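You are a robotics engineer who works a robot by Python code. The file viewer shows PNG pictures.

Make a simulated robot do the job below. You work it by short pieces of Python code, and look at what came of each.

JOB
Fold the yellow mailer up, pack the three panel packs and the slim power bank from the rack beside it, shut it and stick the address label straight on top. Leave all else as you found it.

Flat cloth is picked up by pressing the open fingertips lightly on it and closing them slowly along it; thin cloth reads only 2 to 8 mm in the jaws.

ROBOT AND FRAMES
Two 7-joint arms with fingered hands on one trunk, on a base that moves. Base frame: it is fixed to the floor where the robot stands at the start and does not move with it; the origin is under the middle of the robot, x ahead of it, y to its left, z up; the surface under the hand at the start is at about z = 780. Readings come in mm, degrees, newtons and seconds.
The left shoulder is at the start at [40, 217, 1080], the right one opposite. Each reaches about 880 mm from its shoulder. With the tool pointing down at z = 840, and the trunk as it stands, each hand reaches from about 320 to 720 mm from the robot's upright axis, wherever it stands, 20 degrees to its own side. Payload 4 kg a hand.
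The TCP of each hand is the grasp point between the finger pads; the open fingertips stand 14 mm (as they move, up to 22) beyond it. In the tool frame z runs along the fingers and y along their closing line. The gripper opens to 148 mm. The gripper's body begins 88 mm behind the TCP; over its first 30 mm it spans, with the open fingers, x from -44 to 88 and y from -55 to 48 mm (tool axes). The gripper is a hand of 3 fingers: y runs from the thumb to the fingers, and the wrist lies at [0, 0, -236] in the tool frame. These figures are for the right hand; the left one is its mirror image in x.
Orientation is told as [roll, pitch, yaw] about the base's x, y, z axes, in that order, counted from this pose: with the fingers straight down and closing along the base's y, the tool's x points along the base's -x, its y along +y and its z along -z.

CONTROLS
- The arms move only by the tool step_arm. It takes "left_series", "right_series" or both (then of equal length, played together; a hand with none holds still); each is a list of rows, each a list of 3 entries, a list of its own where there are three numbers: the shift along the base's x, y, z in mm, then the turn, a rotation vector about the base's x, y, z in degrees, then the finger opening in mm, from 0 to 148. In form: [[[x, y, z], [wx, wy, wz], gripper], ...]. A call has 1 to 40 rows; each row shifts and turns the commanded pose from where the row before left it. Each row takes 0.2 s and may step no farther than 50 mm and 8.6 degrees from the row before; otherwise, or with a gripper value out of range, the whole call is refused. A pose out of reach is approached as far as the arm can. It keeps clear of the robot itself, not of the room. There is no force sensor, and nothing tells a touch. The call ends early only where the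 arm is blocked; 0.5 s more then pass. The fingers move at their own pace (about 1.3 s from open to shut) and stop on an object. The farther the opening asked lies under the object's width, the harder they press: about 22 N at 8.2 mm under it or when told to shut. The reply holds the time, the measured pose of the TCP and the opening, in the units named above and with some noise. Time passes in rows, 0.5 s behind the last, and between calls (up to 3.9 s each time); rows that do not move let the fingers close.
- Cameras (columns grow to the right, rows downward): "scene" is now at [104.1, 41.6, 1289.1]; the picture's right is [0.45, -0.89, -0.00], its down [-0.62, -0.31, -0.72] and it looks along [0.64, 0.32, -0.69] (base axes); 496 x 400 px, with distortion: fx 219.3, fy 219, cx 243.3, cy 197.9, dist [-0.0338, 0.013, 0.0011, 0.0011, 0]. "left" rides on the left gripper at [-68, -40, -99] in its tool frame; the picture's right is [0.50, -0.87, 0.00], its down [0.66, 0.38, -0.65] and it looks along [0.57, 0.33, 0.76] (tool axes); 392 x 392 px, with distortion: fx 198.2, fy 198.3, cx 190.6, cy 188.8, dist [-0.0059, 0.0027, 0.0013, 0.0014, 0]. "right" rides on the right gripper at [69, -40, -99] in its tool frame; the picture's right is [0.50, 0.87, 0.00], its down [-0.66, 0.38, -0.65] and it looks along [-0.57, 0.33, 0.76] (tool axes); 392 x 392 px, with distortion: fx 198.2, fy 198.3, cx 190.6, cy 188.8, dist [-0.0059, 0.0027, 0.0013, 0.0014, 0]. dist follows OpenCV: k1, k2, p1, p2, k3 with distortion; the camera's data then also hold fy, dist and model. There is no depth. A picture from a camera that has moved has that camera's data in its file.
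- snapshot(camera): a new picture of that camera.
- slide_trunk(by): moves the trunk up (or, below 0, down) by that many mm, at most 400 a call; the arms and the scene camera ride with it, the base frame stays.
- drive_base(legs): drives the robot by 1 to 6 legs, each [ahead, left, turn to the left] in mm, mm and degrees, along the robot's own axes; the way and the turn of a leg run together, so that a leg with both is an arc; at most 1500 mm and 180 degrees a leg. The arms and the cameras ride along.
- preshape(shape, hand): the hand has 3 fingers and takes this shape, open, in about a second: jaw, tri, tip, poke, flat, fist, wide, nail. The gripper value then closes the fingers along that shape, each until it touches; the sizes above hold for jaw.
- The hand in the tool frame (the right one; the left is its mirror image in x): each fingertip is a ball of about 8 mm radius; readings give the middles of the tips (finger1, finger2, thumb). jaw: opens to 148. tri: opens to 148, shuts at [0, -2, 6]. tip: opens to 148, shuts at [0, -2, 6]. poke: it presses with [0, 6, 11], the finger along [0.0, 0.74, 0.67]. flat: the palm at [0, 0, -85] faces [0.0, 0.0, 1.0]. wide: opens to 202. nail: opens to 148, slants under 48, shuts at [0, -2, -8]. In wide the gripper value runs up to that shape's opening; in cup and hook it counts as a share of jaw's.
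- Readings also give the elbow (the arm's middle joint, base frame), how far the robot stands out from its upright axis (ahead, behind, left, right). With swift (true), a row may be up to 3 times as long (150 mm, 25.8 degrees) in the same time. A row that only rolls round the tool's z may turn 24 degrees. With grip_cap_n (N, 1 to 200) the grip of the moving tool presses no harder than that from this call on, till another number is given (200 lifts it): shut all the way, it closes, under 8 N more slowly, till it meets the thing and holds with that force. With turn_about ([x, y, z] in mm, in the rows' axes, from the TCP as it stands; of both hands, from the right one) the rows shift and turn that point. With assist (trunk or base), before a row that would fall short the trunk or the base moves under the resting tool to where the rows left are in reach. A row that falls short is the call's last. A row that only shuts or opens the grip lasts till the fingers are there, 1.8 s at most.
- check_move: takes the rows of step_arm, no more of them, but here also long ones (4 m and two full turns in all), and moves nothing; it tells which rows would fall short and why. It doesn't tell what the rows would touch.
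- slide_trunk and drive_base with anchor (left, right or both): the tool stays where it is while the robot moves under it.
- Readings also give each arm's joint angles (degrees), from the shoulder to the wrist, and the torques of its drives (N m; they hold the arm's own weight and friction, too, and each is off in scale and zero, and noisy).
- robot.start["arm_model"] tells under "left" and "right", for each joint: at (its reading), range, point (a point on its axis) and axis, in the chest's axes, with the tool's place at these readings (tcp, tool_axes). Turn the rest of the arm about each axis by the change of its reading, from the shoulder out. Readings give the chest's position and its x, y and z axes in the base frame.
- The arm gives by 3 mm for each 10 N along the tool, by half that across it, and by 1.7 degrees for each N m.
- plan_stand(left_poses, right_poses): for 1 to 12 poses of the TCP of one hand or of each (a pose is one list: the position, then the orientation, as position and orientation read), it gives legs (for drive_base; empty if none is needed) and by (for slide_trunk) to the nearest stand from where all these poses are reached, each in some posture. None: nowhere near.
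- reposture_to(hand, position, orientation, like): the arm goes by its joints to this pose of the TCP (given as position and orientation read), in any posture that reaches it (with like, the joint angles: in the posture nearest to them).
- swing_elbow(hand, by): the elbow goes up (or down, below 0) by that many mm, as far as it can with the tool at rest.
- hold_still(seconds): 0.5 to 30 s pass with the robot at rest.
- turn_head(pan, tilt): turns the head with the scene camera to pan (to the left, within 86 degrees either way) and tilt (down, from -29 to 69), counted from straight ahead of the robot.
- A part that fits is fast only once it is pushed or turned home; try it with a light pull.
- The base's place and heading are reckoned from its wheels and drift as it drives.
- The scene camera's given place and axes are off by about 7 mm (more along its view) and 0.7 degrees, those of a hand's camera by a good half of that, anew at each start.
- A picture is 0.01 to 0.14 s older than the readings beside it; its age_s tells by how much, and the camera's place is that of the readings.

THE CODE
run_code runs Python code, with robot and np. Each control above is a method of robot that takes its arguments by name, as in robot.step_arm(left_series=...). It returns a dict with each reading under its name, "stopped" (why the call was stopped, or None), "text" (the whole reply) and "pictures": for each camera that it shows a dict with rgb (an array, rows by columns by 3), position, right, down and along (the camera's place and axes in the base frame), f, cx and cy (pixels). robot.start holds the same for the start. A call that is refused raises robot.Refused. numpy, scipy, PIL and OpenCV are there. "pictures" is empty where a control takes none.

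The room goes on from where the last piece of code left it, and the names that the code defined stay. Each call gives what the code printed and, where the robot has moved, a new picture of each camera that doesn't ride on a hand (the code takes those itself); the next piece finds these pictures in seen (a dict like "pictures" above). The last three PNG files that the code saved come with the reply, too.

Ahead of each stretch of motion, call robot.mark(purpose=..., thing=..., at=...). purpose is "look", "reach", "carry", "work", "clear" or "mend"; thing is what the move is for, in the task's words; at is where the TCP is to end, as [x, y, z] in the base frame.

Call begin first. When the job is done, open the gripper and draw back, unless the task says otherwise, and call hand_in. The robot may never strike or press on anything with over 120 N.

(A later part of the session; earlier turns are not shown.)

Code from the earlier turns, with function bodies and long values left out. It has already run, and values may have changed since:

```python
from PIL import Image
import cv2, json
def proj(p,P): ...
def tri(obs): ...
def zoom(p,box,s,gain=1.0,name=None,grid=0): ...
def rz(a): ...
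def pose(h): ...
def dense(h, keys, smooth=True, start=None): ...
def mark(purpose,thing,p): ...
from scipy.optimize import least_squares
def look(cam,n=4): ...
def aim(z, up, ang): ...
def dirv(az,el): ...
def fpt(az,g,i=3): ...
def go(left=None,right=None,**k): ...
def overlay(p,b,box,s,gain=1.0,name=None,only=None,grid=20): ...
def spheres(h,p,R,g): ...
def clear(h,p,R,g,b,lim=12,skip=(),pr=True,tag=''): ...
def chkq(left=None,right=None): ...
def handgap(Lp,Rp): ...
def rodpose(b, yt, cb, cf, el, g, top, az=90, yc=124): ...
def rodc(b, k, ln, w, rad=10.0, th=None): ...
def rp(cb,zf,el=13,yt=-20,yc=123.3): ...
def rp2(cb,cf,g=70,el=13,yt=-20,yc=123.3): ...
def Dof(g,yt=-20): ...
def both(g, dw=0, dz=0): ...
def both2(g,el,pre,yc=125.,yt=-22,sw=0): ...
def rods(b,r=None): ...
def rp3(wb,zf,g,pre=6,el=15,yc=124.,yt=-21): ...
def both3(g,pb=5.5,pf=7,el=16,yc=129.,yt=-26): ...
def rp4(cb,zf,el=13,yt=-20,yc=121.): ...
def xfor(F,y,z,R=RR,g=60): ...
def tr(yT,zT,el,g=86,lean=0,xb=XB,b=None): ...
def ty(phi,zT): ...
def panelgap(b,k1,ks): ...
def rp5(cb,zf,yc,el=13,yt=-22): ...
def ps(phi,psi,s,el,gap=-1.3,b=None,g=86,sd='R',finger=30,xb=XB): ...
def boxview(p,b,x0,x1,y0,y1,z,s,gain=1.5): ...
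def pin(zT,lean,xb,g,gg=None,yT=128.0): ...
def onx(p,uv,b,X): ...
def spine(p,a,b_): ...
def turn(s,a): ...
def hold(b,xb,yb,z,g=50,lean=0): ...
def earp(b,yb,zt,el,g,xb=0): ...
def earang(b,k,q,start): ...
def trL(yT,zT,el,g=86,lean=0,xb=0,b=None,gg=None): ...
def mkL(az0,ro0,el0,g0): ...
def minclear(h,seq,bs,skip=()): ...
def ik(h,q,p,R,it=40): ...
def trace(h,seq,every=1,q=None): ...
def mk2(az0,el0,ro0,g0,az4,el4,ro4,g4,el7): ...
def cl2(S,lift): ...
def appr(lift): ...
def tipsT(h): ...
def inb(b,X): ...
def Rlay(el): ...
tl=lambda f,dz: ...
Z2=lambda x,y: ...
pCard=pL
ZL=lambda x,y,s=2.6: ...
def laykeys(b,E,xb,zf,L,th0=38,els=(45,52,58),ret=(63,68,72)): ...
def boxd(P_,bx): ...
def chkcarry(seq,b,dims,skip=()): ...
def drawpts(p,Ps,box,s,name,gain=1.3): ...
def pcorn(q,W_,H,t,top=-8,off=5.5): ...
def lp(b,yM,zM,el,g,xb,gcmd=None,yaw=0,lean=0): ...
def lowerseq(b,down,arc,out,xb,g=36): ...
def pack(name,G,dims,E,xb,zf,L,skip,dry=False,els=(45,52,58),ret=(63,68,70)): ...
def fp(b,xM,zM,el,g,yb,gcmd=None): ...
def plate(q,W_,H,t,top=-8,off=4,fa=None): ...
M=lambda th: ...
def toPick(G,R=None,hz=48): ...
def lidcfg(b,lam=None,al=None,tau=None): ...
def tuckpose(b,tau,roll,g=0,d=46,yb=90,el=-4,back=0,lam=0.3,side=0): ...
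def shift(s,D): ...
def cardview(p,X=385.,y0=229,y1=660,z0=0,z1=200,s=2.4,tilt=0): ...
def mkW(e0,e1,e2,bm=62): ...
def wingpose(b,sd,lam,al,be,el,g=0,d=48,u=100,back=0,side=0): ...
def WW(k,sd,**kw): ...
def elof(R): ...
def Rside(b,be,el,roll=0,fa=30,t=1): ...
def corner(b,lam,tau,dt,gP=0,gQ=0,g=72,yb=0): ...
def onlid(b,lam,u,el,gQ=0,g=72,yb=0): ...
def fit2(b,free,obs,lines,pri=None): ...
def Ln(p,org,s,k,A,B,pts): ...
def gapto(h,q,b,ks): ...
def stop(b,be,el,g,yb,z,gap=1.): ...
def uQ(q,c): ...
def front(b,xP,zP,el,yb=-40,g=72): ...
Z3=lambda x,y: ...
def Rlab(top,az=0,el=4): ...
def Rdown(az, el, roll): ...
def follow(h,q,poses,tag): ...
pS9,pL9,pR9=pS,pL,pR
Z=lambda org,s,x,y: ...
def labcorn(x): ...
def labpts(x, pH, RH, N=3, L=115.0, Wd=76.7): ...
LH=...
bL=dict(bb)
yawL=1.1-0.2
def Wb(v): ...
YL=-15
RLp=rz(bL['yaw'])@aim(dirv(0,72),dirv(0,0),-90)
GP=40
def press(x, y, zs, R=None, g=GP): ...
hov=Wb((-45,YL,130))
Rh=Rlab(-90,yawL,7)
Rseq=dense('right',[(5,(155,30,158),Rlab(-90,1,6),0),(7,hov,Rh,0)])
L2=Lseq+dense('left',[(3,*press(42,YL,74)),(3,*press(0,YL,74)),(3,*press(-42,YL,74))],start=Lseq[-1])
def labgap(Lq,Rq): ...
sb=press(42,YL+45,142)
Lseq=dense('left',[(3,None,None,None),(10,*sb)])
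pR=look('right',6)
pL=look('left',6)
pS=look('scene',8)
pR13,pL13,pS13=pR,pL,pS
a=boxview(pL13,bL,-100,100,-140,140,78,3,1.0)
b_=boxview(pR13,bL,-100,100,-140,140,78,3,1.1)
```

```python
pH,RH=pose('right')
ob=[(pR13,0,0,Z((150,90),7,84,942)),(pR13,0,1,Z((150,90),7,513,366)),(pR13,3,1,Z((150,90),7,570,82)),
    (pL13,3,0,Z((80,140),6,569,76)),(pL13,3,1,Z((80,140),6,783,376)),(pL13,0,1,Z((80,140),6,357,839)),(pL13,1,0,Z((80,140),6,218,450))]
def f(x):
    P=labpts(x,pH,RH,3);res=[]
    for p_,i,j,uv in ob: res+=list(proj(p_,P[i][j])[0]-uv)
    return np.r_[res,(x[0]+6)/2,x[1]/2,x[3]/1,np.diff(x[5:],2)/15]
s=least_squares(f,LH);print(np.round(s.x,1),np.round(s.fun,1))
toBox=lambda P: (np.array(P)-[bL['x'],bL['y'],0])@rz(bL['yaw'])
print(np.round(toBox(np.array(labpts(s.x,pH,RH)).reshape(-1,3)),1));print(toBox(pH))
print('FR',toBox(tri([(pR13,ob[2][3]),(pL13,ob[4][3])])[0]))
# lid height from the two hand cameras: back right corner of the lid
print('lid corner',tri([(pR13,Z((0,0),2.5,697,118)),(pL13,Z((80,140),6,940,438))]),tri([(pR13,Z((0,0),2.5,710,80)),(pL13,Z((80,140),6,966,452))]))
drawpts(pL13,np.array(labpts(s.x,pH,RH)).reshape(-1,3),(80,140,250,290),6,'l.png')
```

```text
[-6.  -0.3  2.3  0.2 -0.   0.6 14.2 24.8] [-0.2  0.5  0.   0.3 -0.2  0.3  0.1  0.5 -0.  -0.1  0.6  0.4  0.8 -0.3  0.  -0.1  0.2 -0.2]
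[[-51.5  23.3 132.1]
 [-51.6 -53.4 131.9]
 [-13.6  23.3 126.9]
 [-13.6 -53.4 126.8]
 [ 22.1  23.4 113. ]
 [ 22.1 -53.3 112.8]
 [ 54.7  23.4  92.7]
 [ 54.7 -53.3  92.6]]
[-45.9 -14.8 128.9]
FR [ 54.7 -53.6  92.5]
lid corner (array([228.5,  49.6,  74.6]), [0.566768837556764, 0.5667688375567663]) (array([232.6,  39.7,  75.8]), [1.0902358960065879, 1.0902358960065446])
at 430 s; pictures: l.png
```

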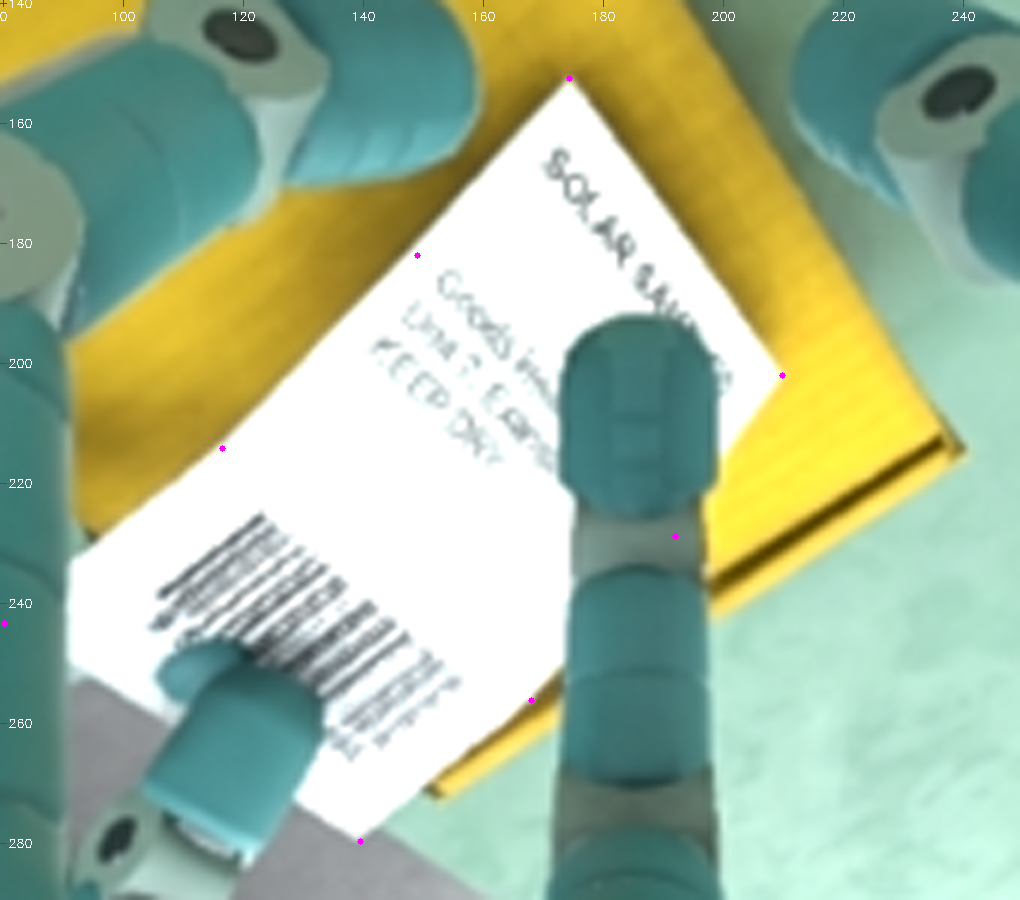

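```python
R11=Rlab(-90,yawL,11)
Rseq=dense('right',[(3,Wb((-42.8,YL,114)),Rh,0),(3,Wb((-47.3,YL,103)),R11,0)])
Lseq=dense('left',[(7,*press(50,YL-2,99))])
print(chkq(Lseq,Rseq),handgap(Lseq,Rseq));clear('right',*Rseq[-1],bL,lim=15)
mark('carry','address label',Rseq[-1][0])
r=go(Lseq,Rseq)
pR=look('right',6);pL=look('left',6)
zoom(pR,(60,20,330,290),3.5,1.0,'r.png',grid=20)
zoom(pL,(0,0,392,392),2.5,.9,'l.png',grid=20)
a=boxview(pL,bL,-100,100,-140,140,76,3,1.0);b_=boxview(pR,bL,-100,100,-140,140,76,3,1.1)
Image.fromarray(np.vstack([a,b_])).save('a.png')
print(toBox(tipsT('left')),toBox(pose('right')[0]))
```

```text
every row is in reach 54
 right [104. 144. 103.] {'F': 'f30_mid 4', 'lid': 'f150_mid 4', 'tuck': 'f30_mid 4'}
t 433.0 stopped: None
left at [211.1 141.7 117.7] err [-1.9 -1.9  0.7] rot err [ 0.1 -0.1 -0. ] gap 37.9 
   tips [[-24.4, 13.7, 6.1], [23.2, 13.5, 6.2], [-0.1, -27.9, 5.8]] 
   q [109.4, 0.8, -122.3, 60.8, -92.7, 74.0, 35.6] tau [23.13, 2.0, 5.13, -2.89, -0.39, -0.28, 0.13] elbow [-61.1 332.2 407.8]
right at [102.9 144.7 102.4] err [-1.3  1.1 -0.6] rot err [ 0.  -0.2  0.1] gap 9.3 
   tips [[5.3, 2.6, 2.1], [-4.5, 2.9, 1.9], [-0.4, -8.4, 3.6]] 
   q [58.1, 13.3, -85.8, 118.3, 113.9, 127.4, 35.4] tau [13.29, -1.29, 5.13, 3.02, -0.75, -0.52, -0.11] elbow [-101.6 -133.7  112.8]
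[[ 48.4   5.5 107.7]
 [ 48.6 -42.1 107.6]
 [ 87.8 -18.8 120.8]] [-48.6 -13.8 102.4]
at 433 s; pictures: scene, r.png, l.png, a.png
```

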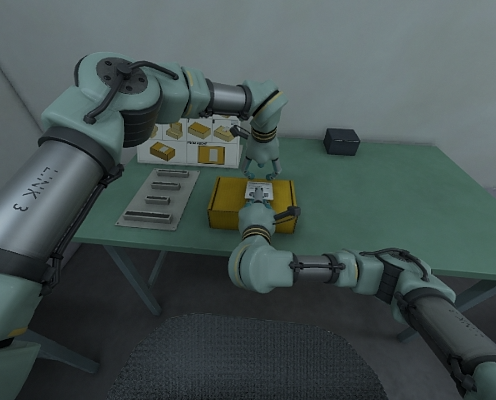

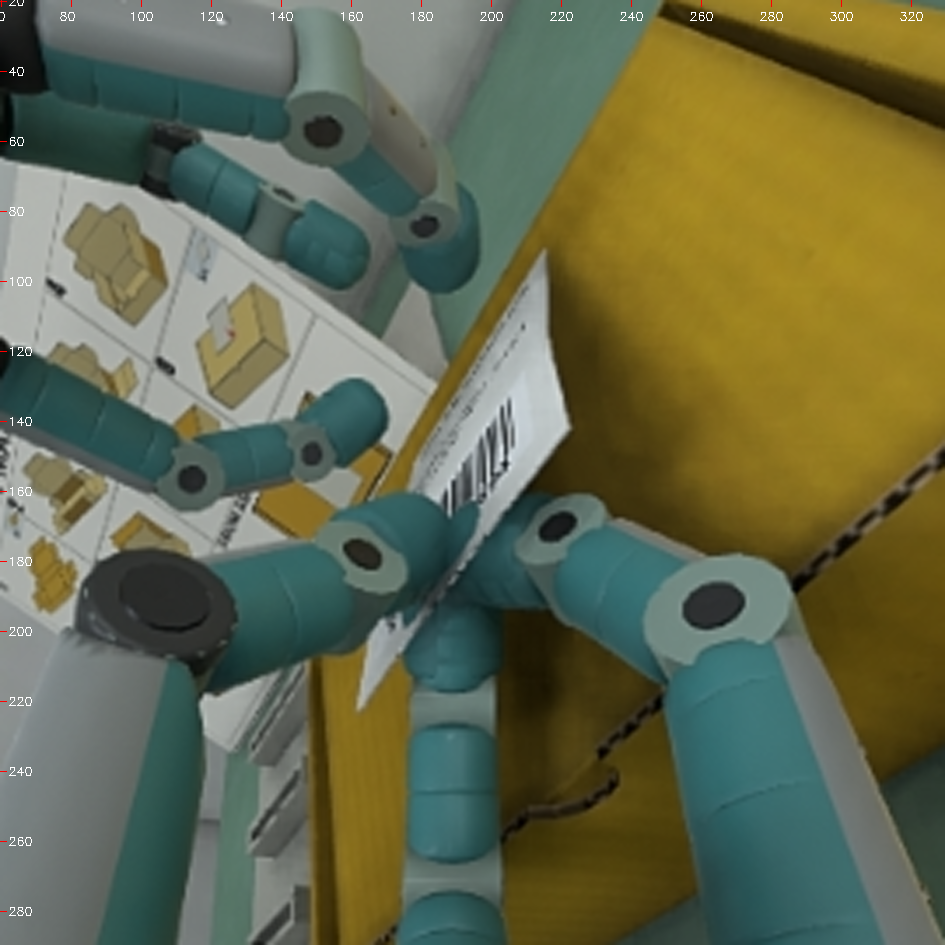

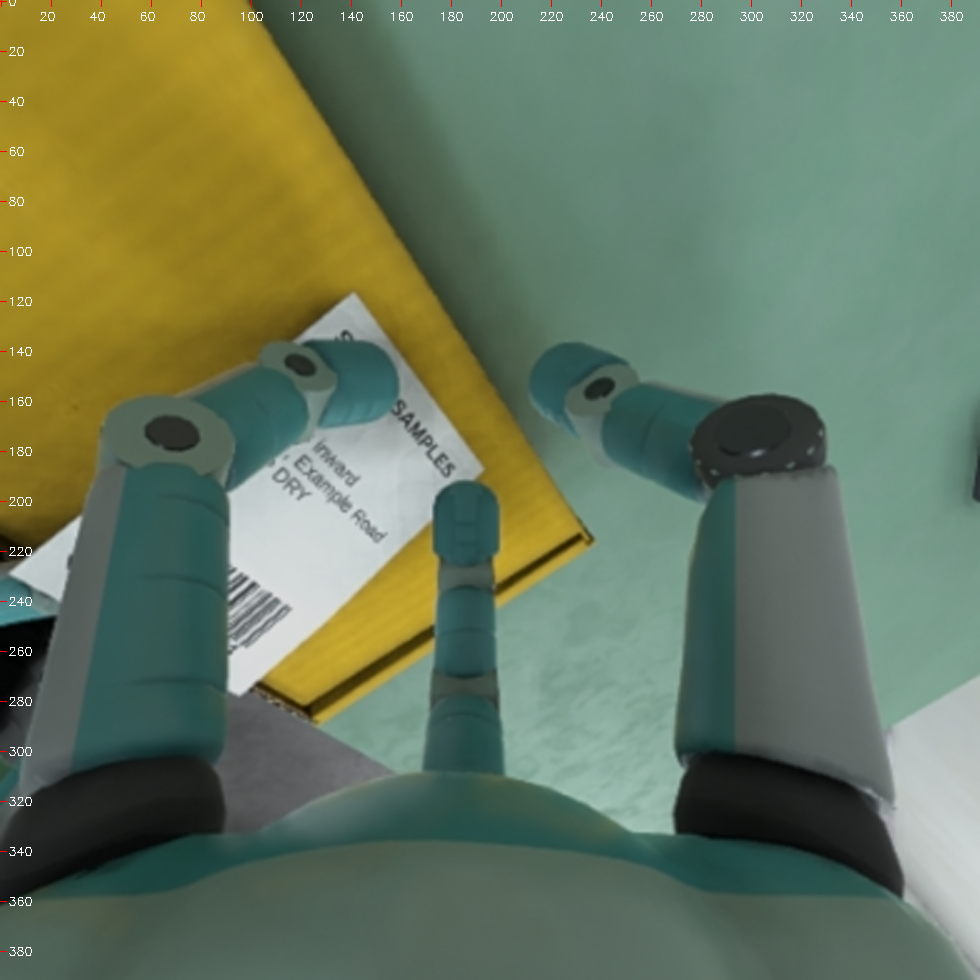

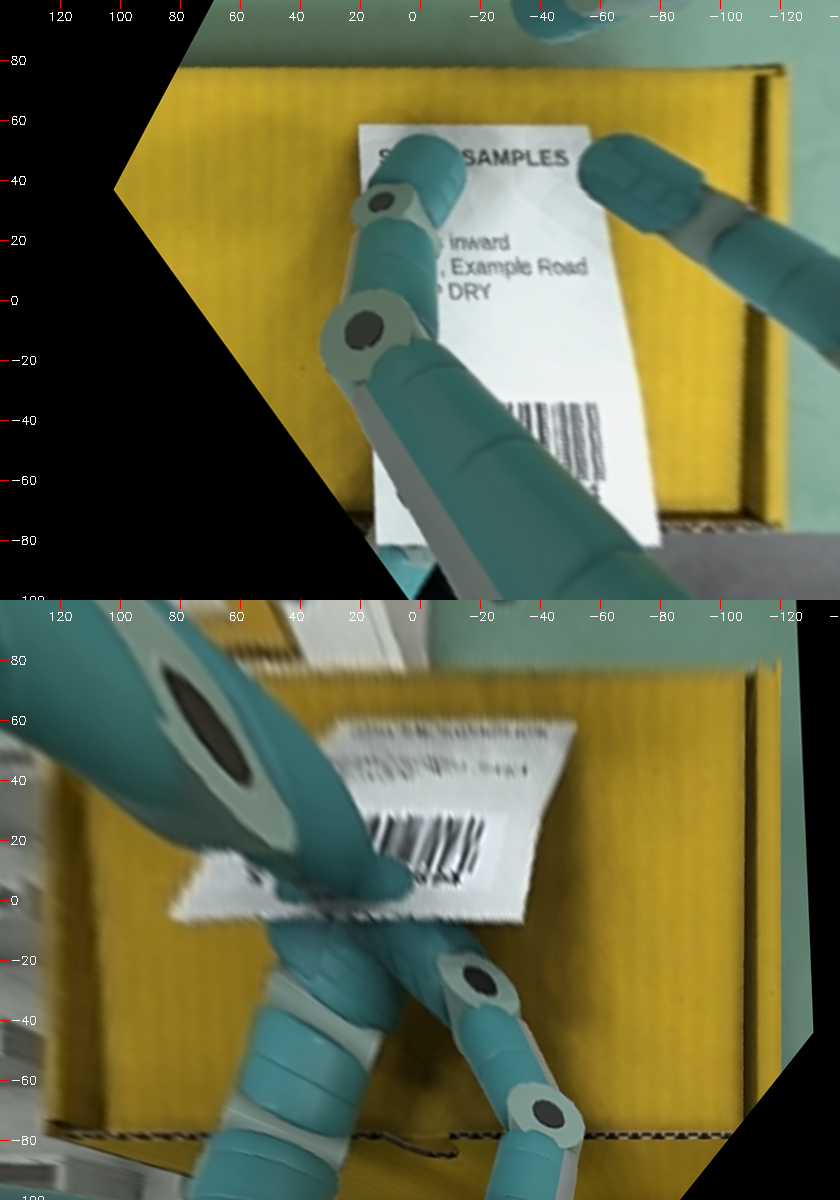

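```python
Lseq=dense('left',[(2,*press(50,YL-2,83)),(3,*press(50,YL-2,73.5))])
mark('work','address label',Lseq[-1][0])
r=go(Lseq,None)
pR=look('right',6);pL=look('left',6)
zoom(pR,(60,20,330,290),3.5,1.0,'r.png',grid=20)
zoom(pL,(0,0,392,392),2.5,.9,'l.png',grid=20)
print(toBox(tipsT('left')),toBox(pose('right')[0]))
```

```text
t 434.7 stopped: None
left at [210.6 143.4  97. ] err [-2.3 -0.3  5.5] rot err [-0.1 -0.2 -0.1] gap 39.4 
   tips [[-23.0, 12.7, 4.3], [23.3, 13.6, 5.2], [-0.1, -27.9, 5.8]] 
   q [107.4, 0.9, -122.8, 61.3, -93.9, 72.0, 37.6] tau [18.38, 0.16, 3.46, -2.12, -0.12, -0.04, 0.05] elbow [-60.  332.8 393.7]
right at [104.9 144.2 101.7] err [ 0.7  0.6 -1.3] rot err [-0.1 -0.1 -0. ] gap 9.1 
   tips [[4.5, 3.2, 2.7], [-4.5, 2.9, 1.9], [-0.4, -8.4, 3.6]] 
   q [58.1, 13.3, -85.7, 118.1, 114.3, 127.1, 35.7] tau [13.56, -2.11, 5.37, 3.51, -1.03, -0.75, 0.02] elbow [-101.6 -133.7  112.8]
[[ 48.4   5.8  89. ]
 [ 47.8 -40.5  87.9]
 [ 87.4 -17.1 100.2]] [-46.5 -14.4 101.7]
at 435 s; pictures: scene, r.png, l.png
```

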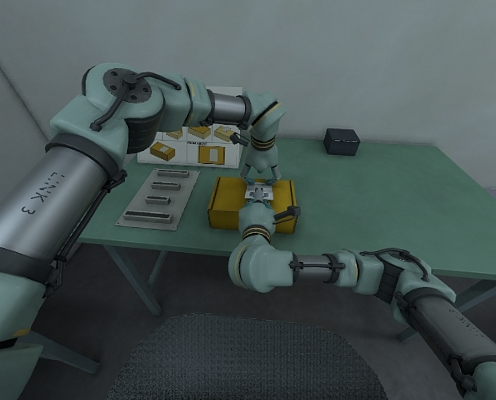

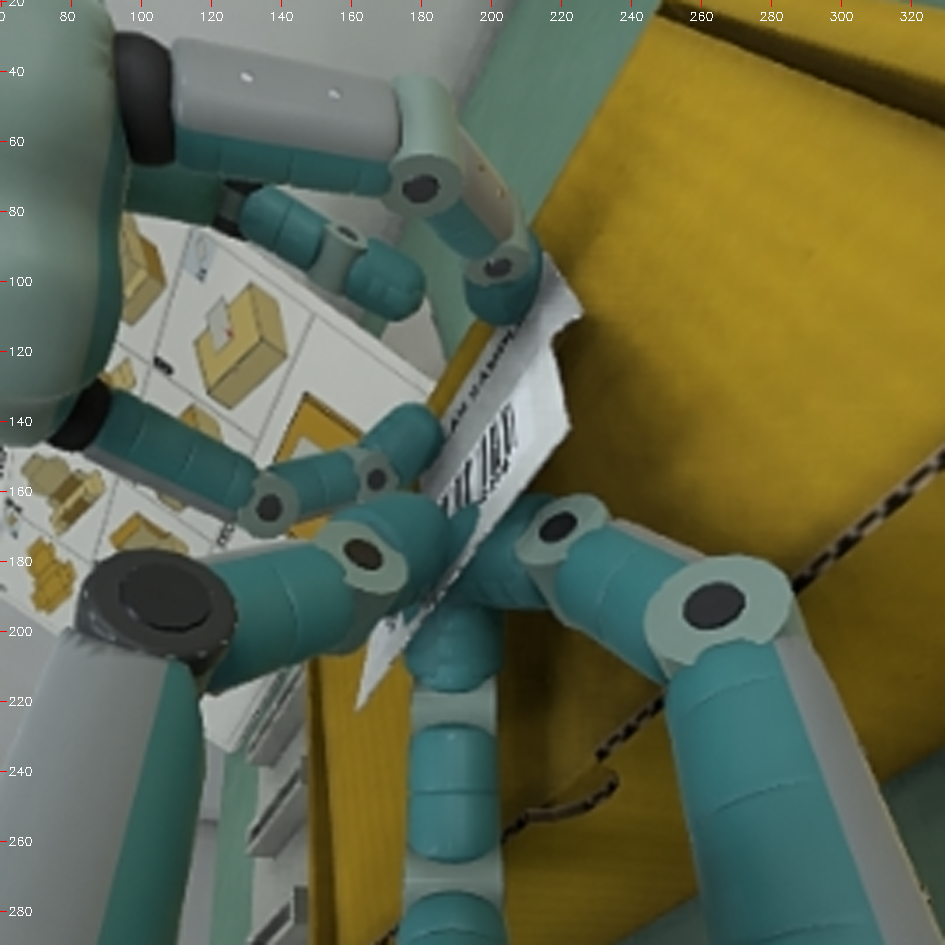

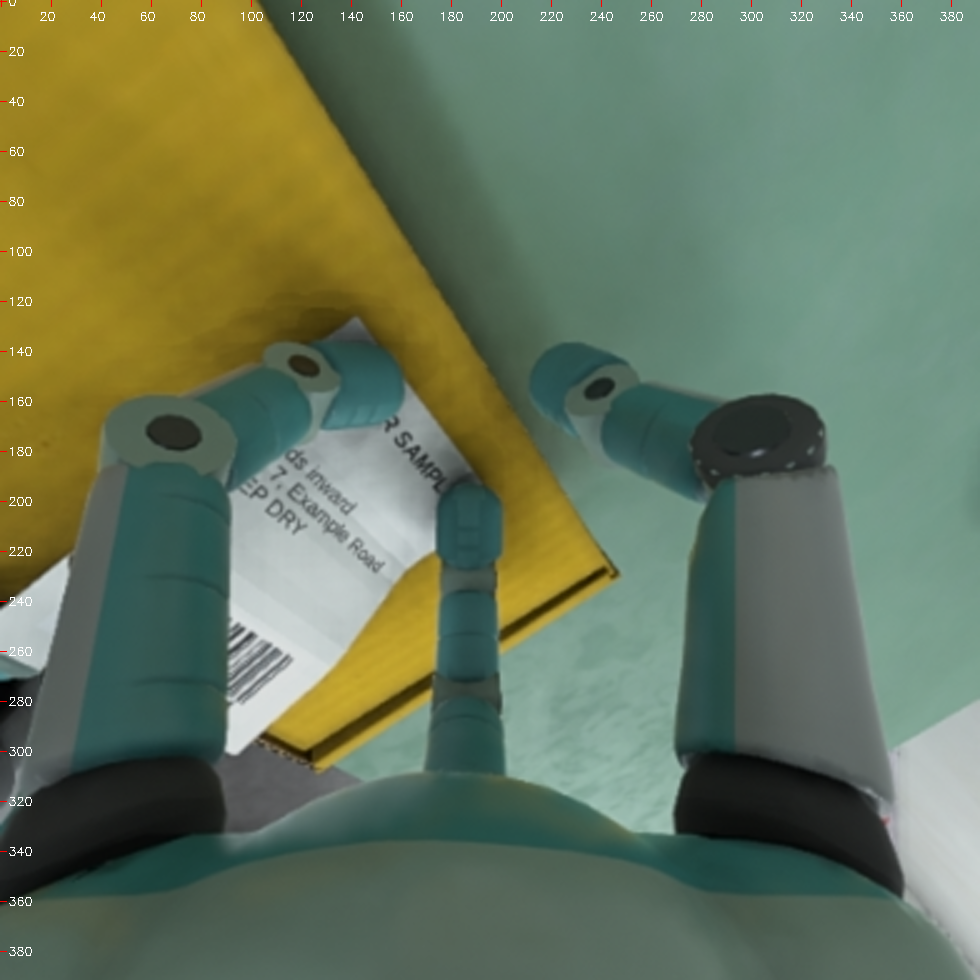

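```python
Rseq=dense('right',[(2,Wb((-47,YL,106)),R11,20),(1,Wb((-49,YL,106.5)),R11,20),(4,Wb((-88,YL,108)),Rlab(-90,yawL,13),20)])
print(chkq(None,Rseq),minclear('right',Rseq,[bL]*len(Rseq)))
mark('clear','address label',Rseq[-1][0])
r=go(None,Rseq)
pR=look('right',6);pL=look('left',6);pS=look('scene',6)
zoom(pR,(60,20,330,290),3.5,1.0,'r.png',grid=20)
zoom(pL,(0,0,392,392),2.5,.9,'l.png',grid=20)
zoom(pS,(200,150,320,250),8,1.3,'s.png',grid=20)
print(toBox(tipsT('left')),toBox(pose('right')[0]))
```

```text
every row is in reach (4.0, 'F f30_mid')
t 436.8 stopped: None
left at [210.8 143.4  97.1] err [-2.2 -0.3  5.5] rot err [-0.1 -0.3 -0. ] gap 38.4 
   tips [[-23.5, 14.0, 6.3], [23.5, 14.5, 5.7], [-0.1, -27.9, 5.8]] 
   q [107.4, 0.8, -122.8, 61.1, -93.8, 72.0, 37.4] tau [17.45, 0.59, 3.24, -2.03, -0.02, 0.15, 0.07] elbow [-60.9 329.6 394. ]
right at [ 63.5 143.9 108.6] err [-0.   1.1  0.6] rot err [-0.1 -0.2  0.1] gap 20.9 
   tips [[15.2, 8.8, 6.0], [-15.1, 9.0, 5.8], [-0.5, -18.0, 4.9]] 
   q [58.0, 11.9, -87.2, 125.4, 103.4, 143.4, 22.7] tau [12.55, -1.56, 4.71, 2.65, -0.86, -0.56, -0.04] elbow [-102.7 -125.9  110.4]
[[ 48.    6.3  86.6]
 [ 47.3 -40.7  87.1]
 [ 87.6 -17.1 100.3]] [-88.  -13.9 108.6]
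at 437 s; pictures: scene, r.png, l.png, s.png
```

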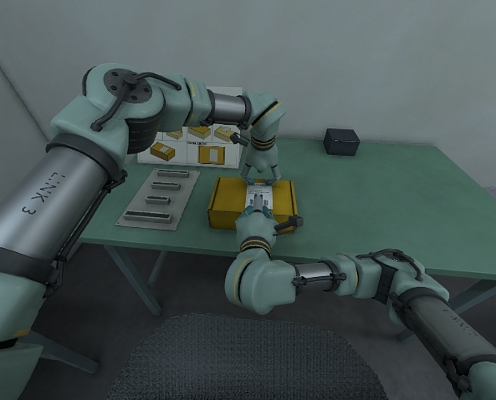

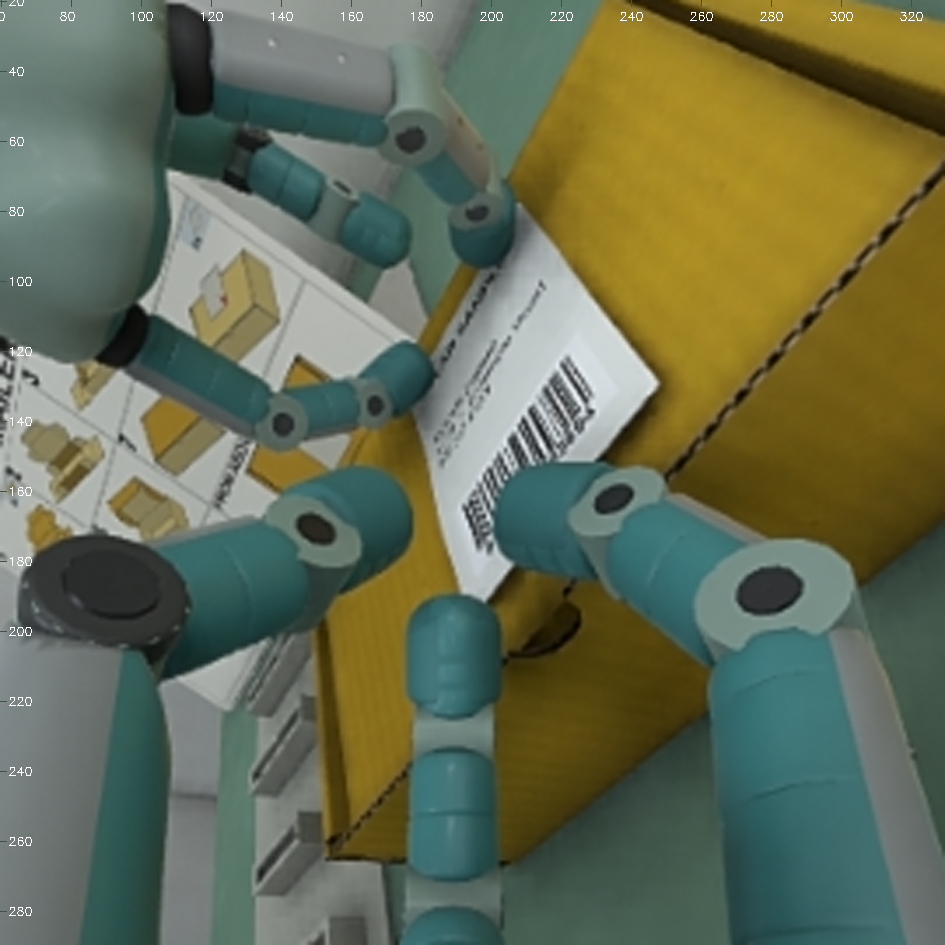

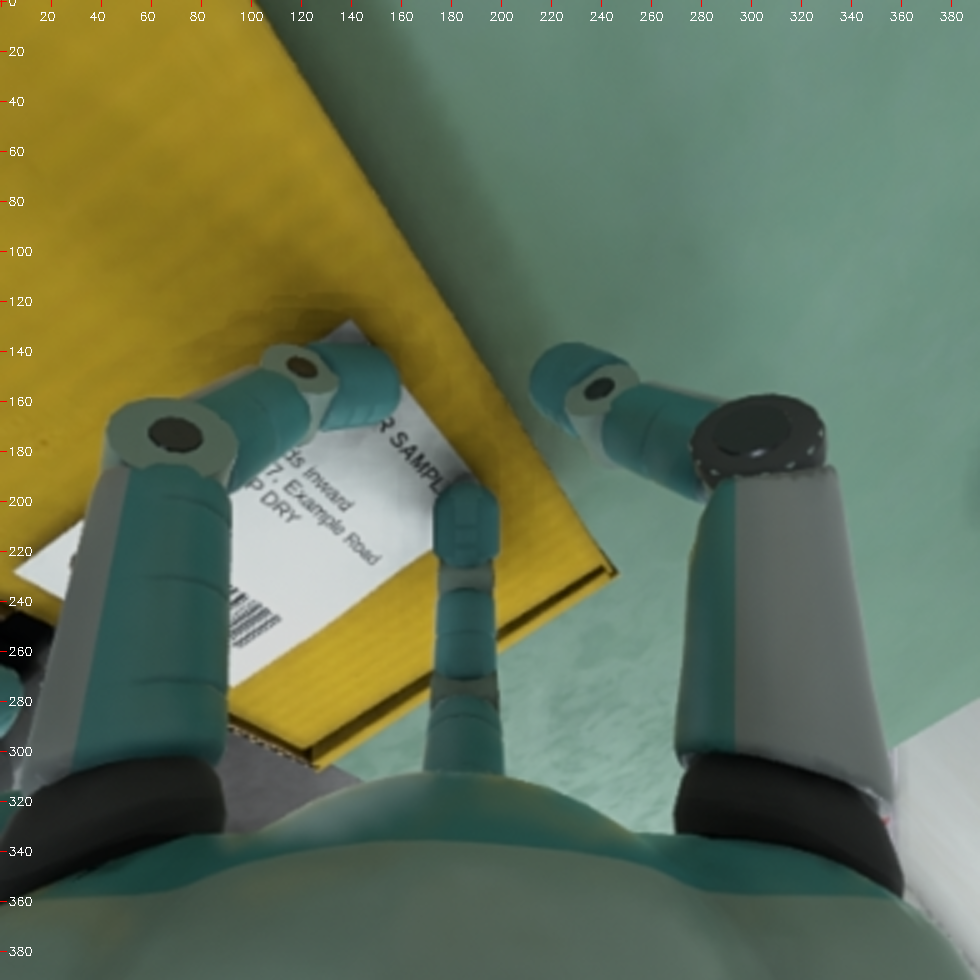

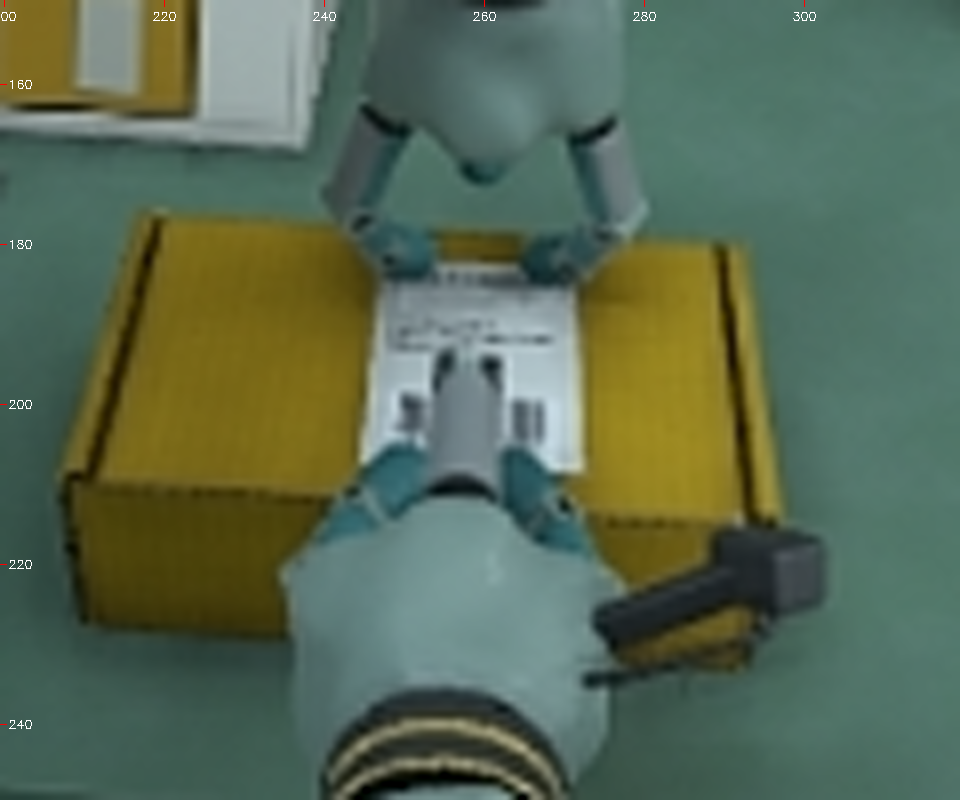

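```python
Rseq=dense('right',[(3,Wb((-92,-60,135)),Rlab(-90,3,16),35),(7,Wb((-75,-240,165)),Rlab(-90,10,22),70)])
Lseq=dense('left',[(2,*press(48,YL-2,90)),(2,*press(8,YL-2,92)),(3,*press(2,YL-2,73.5)),(3,None,None,None)])
print(chkq(Lseq,Rseq),handgap(Lseq,Rseq),minclear('right',Rseq,[bL]*len(Rseq)))
print(np.round(trace('right',Rseq))[::3])
mark('work','address label',Lseq[-1][0])
r=go(Lseq,Rseq)
pR=look('right',6);pL=look('left',6);pS=look('scene',6)
zoom(pR,(0,0,392,392),2.5,1.0,'r.png',grid=20)
zoom(pL,(0,0,392,392),2.5,.9,'l.png',grid=20)
zoom(pS,(200,150,320,250),8,1.3,'s.png',grid=20)
print(toBox(tipsT('left')),toBox(pose('right')[0]))
```

```text
every row is in reach 39 (22.0, 'F f30_tip')
[[ 59.  14. -86. 128. 105. 145.  21.   0.]
 [ 62.  23. -81. 138. 118. 140.  23.   0.]
 [ 61.  39. -73. 143. 142. 121.  34.   0.]
 [ 63.  59. -68. 142. 164.  89.  47.  26.]]
t 440.8 stopped: None
left at [162.8 141.8  95.6] err [-2.1 -0.9  4.1] rot err [-0.  -0.2 -0.1] gap 39.1 
   tips [[-23.4, 14.5, 5.9], [23.5, 14.5, 5.7], [-0.1, -27.9, 5.8]] 
   q [111.9, 4.1, -124.1, 77.6, -96.6, 68.1, 51.2] tau [18.34, 1.24, 4.53, -1.6, -0.06, 0.01, 0.08] elbow [-65.4 351.5 420.5]
right at [ 79.  -82.8 165.6] err [-1.8 -0.9  0.6] rot err [ 0.2 -0.  -0.1] gap 70.7 
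   tips [[36.4, 21.6, 5.3], [-37.1, 20.9, 6.3], [-0.5, -43.0, 5.3]] 
   q [26.9, 23.8, -7.8, 141.8, 163.4, 113.6, -16.9] tau [10.49, 3.93, 1.8, 1.74, -0.14, -0.8, -0.05] elbow [-232.1 -224.3   11.9]
[[ -0.6   5.5  85.5]
 [ -0.7 -41.4  85.7]
 [ 39.6 -17.8  98.8]] [ -76.8 -240.9  165.6]
at 441 s; pictures: scene, r.png, l.png, s.png
```

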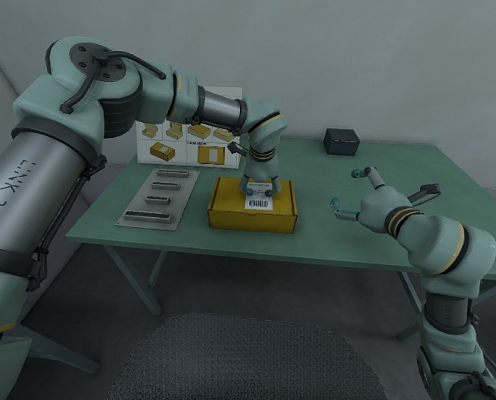

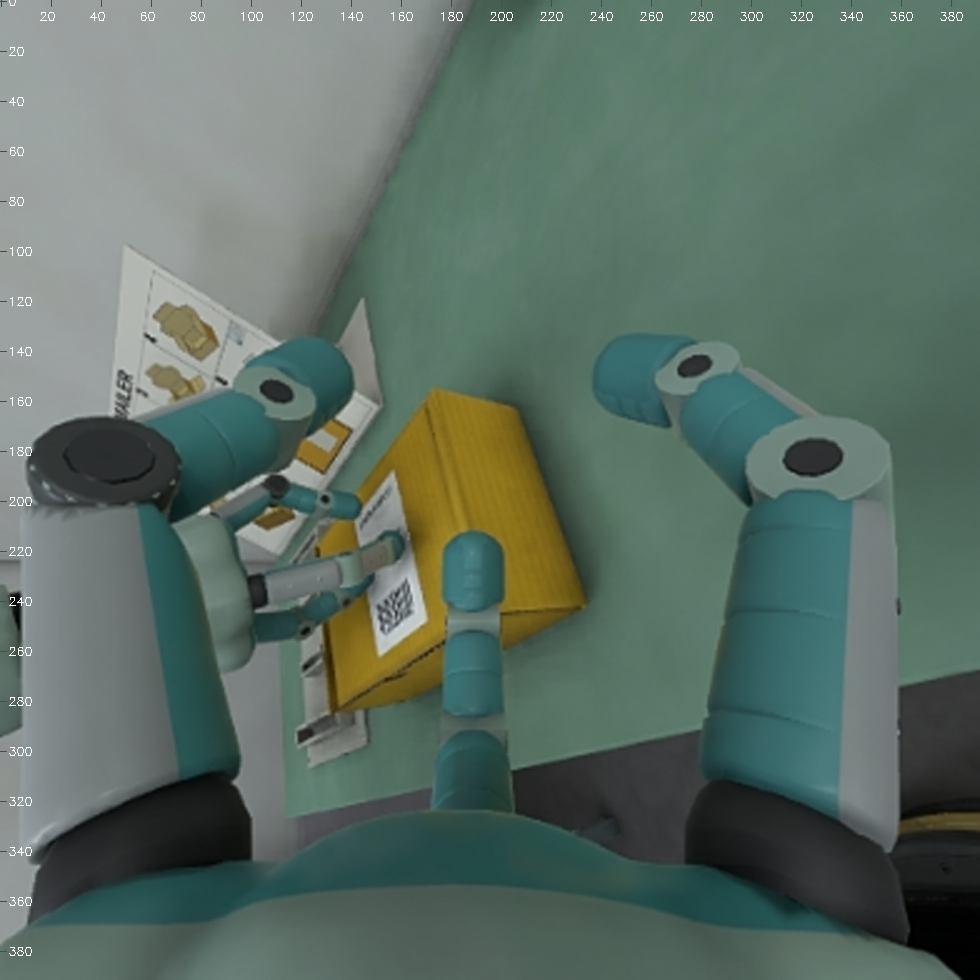

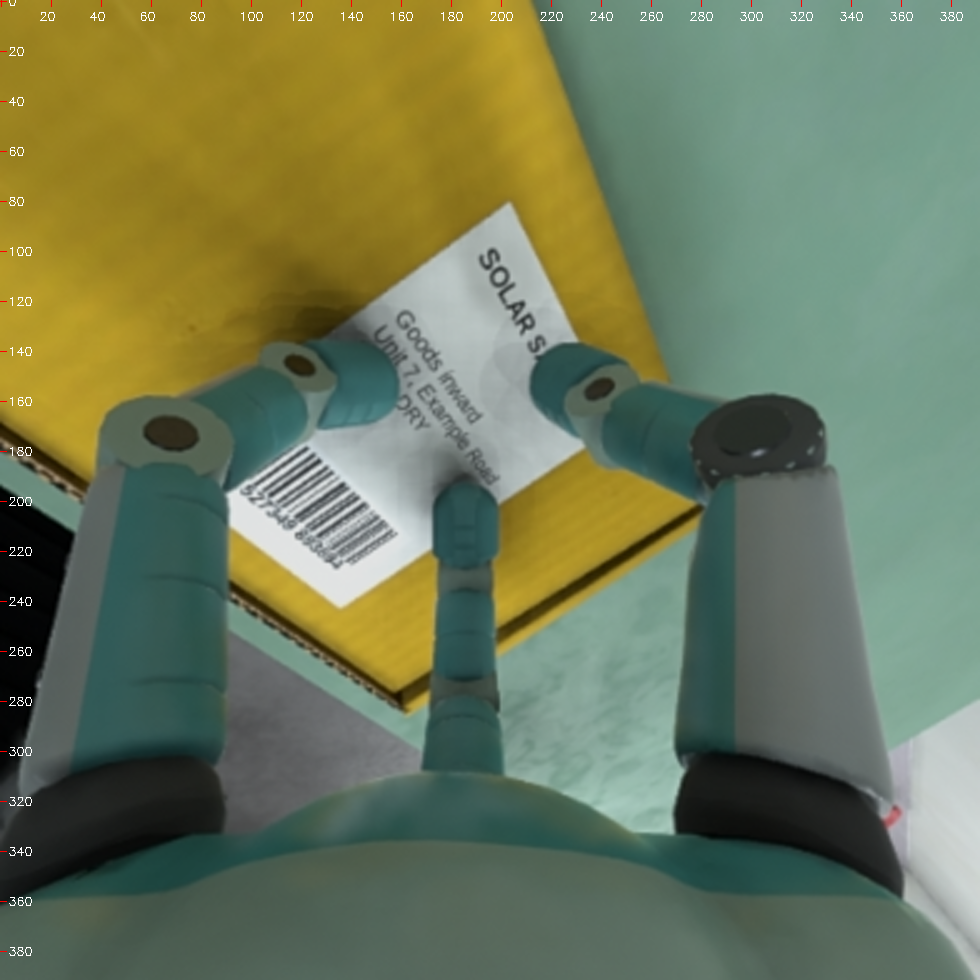

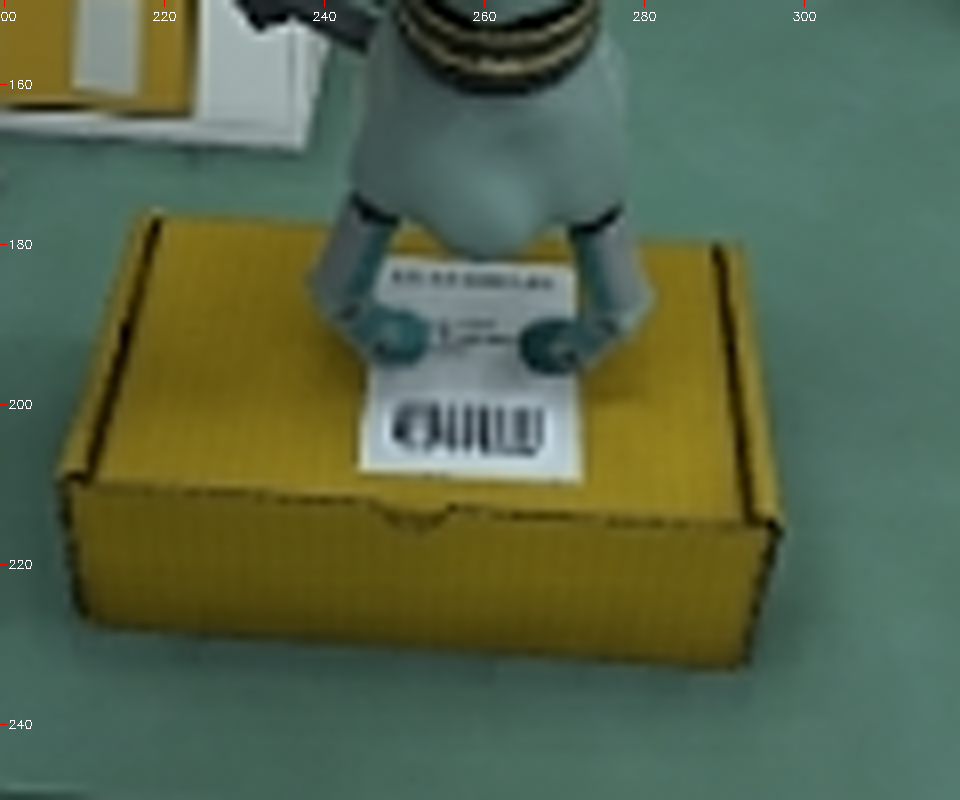

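```python
Lseq=dense('left',[(2,*press(1,YL-1,89)),(2,*press(-35,YL-1,91)),(3,*press(-40,YL-1,72)),(3,None,None,None)])
print(chkq(Lseq,None))
mark('work','address label',Lseq[-1][0])
r=go(Lseq,None)
pR=look('right',6);pL=look('left',6);pS=look('scene',6)
zoom(pR,(100,140,250,310),5,1.0,'r.png',grid=20)
zoom(pL,(0,0,392,392),2.5,.9,'l.png',grid=20)
zoom(pS,(200,150,320,250),8,1.3,'s.png',grid=20)
print(toBox(tipsT('left')),toBox(pose('right')[0]))
```

```text
every row is in reach
t 442.9 stopped: None
left at [120.2 142.   94.8] err [-2.8 -0.9  4.8] rot err [-0.2 -0.1 -0. ] gap 39.3 
   tips [[-24.3, 12.8, 5.5], [24.5, 12.8, 5.6], [-0.1, -27.9, 5.8]] 
   q [114.7, 6.2, -124.1, 89.5, -100.4, 66.8, 61.7] tau [17.19, 0.86, 4.2, -2.2, -0.26, 0.04, 0.04] elbow [-70.7 366.3 439.3]
right at [ 79.2 -82.7 165.6] err [-1.6 -0.8  0.6] rot err [ 0.2 -0.  -0.1] gap 70.7 
   tips [[36.4, 21.6, 5.3], [-37.1, 20.9, 6.3], [-0.5, -43.0, 5.3]] 
   q [26.9, 23.8, -7.8, 141.7, 163.4, 113.5, -16.9] tau [9.87, 3.29, 2.17, 1.75, -0.18, -0.69, -0.04] elbow [-232.1 -224.3   11.9]
[[-41.8   7.4  85.5]
 [-41.7 -41.4  85.6]
 [ -3.  -16.8  98. ]] [ -76.7 -240.8  165.6]
at 443 s; pictures: scene, r.png, l.png, s.png
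```

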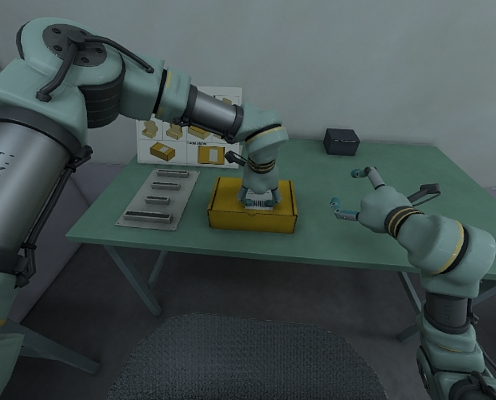

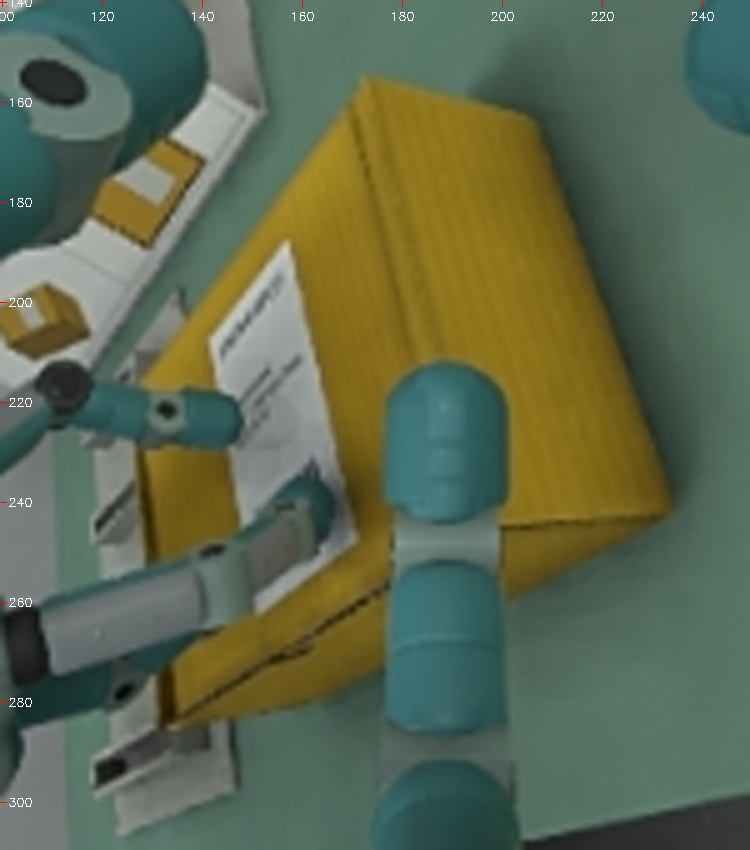

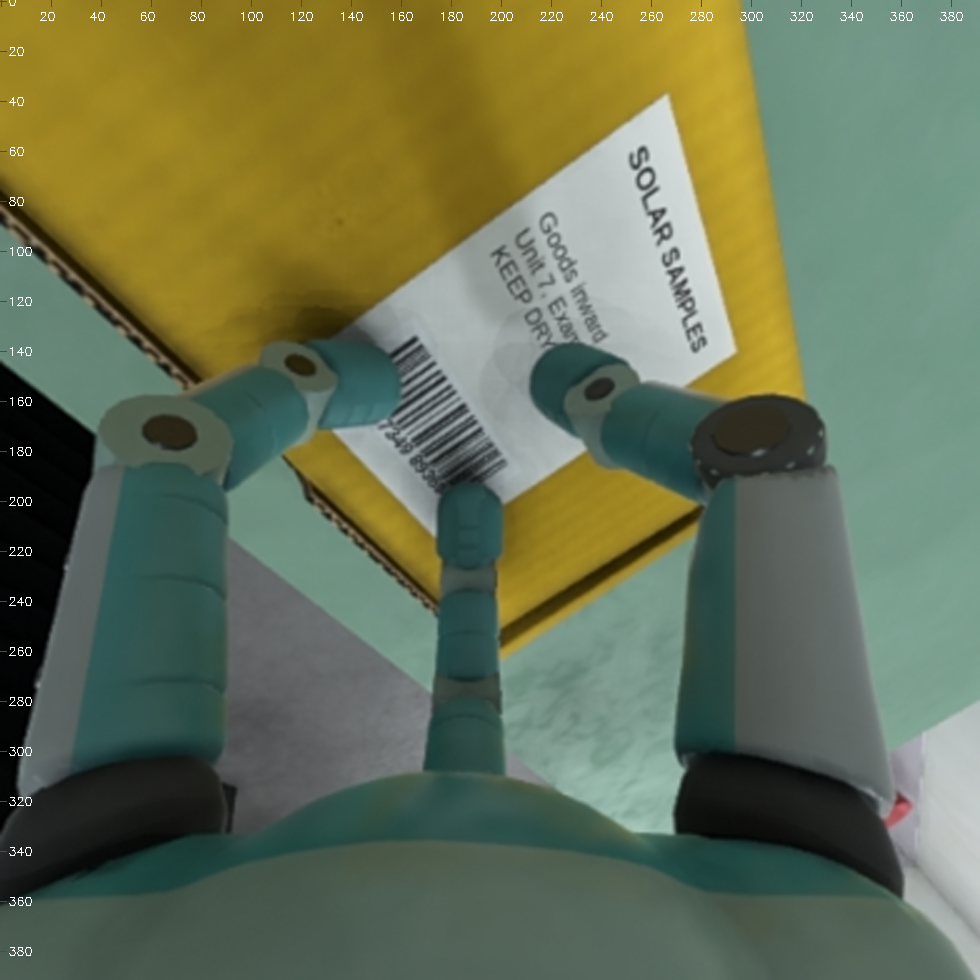

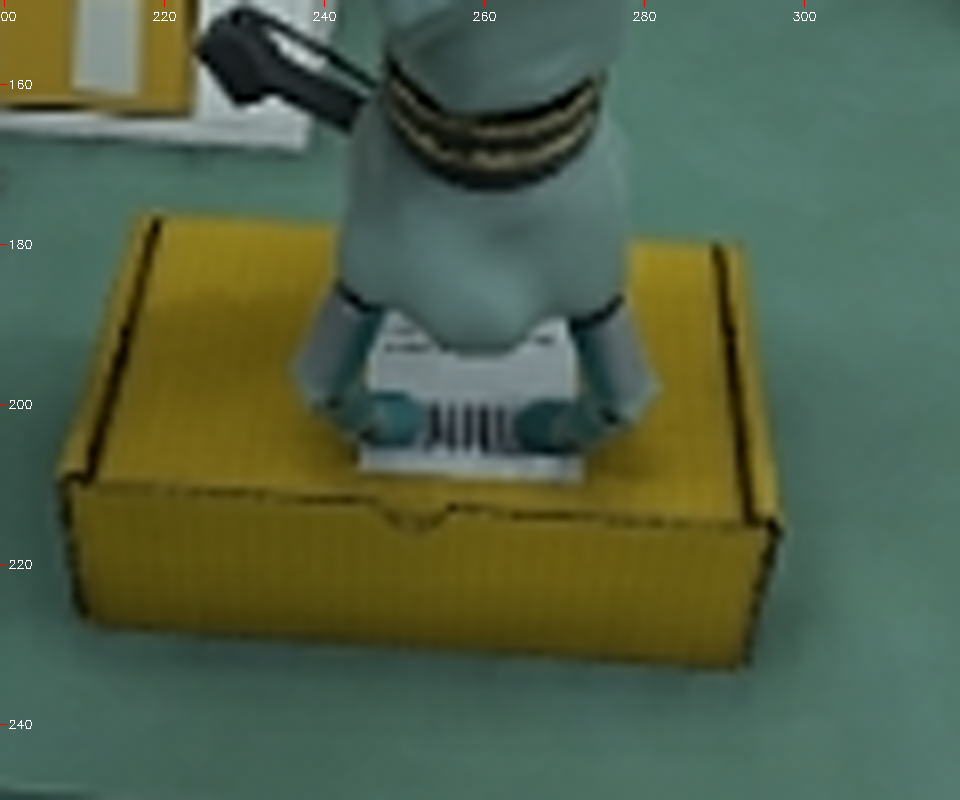

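```python
def cardrect(p,quad,name,W_=700,H__=500):
    H_=cv2.getPerspectiveTransform(np.float32([(0,0),(W_,0),(W_,H__),(0,H__)]),np.float32(quad))
    im=cv2.warpPerspective(p['f32'],H_,(W_,H__),flags=cv2.INTER_CUBIC|cv2.WARP_INVERSE_MAP)
    im=np.clip(im*1.25,0,255).astype(np.uint8)
    if name: Image.fromarray(im).save(name)
    return im
zoom(pR13,(70,50,200,200),7,1.3,'a.png',grid=20)
zoom(pS9,(195,125,245,165),18,1.5,'b.png')
zoom(pCard,(0,0,pCard['rgb'].shape[1],pCard['rgb'].shape[0]),2.5,1.0,'c.png')
```

```text
at 443 s; pictures: a.png, b.png, c.png
```

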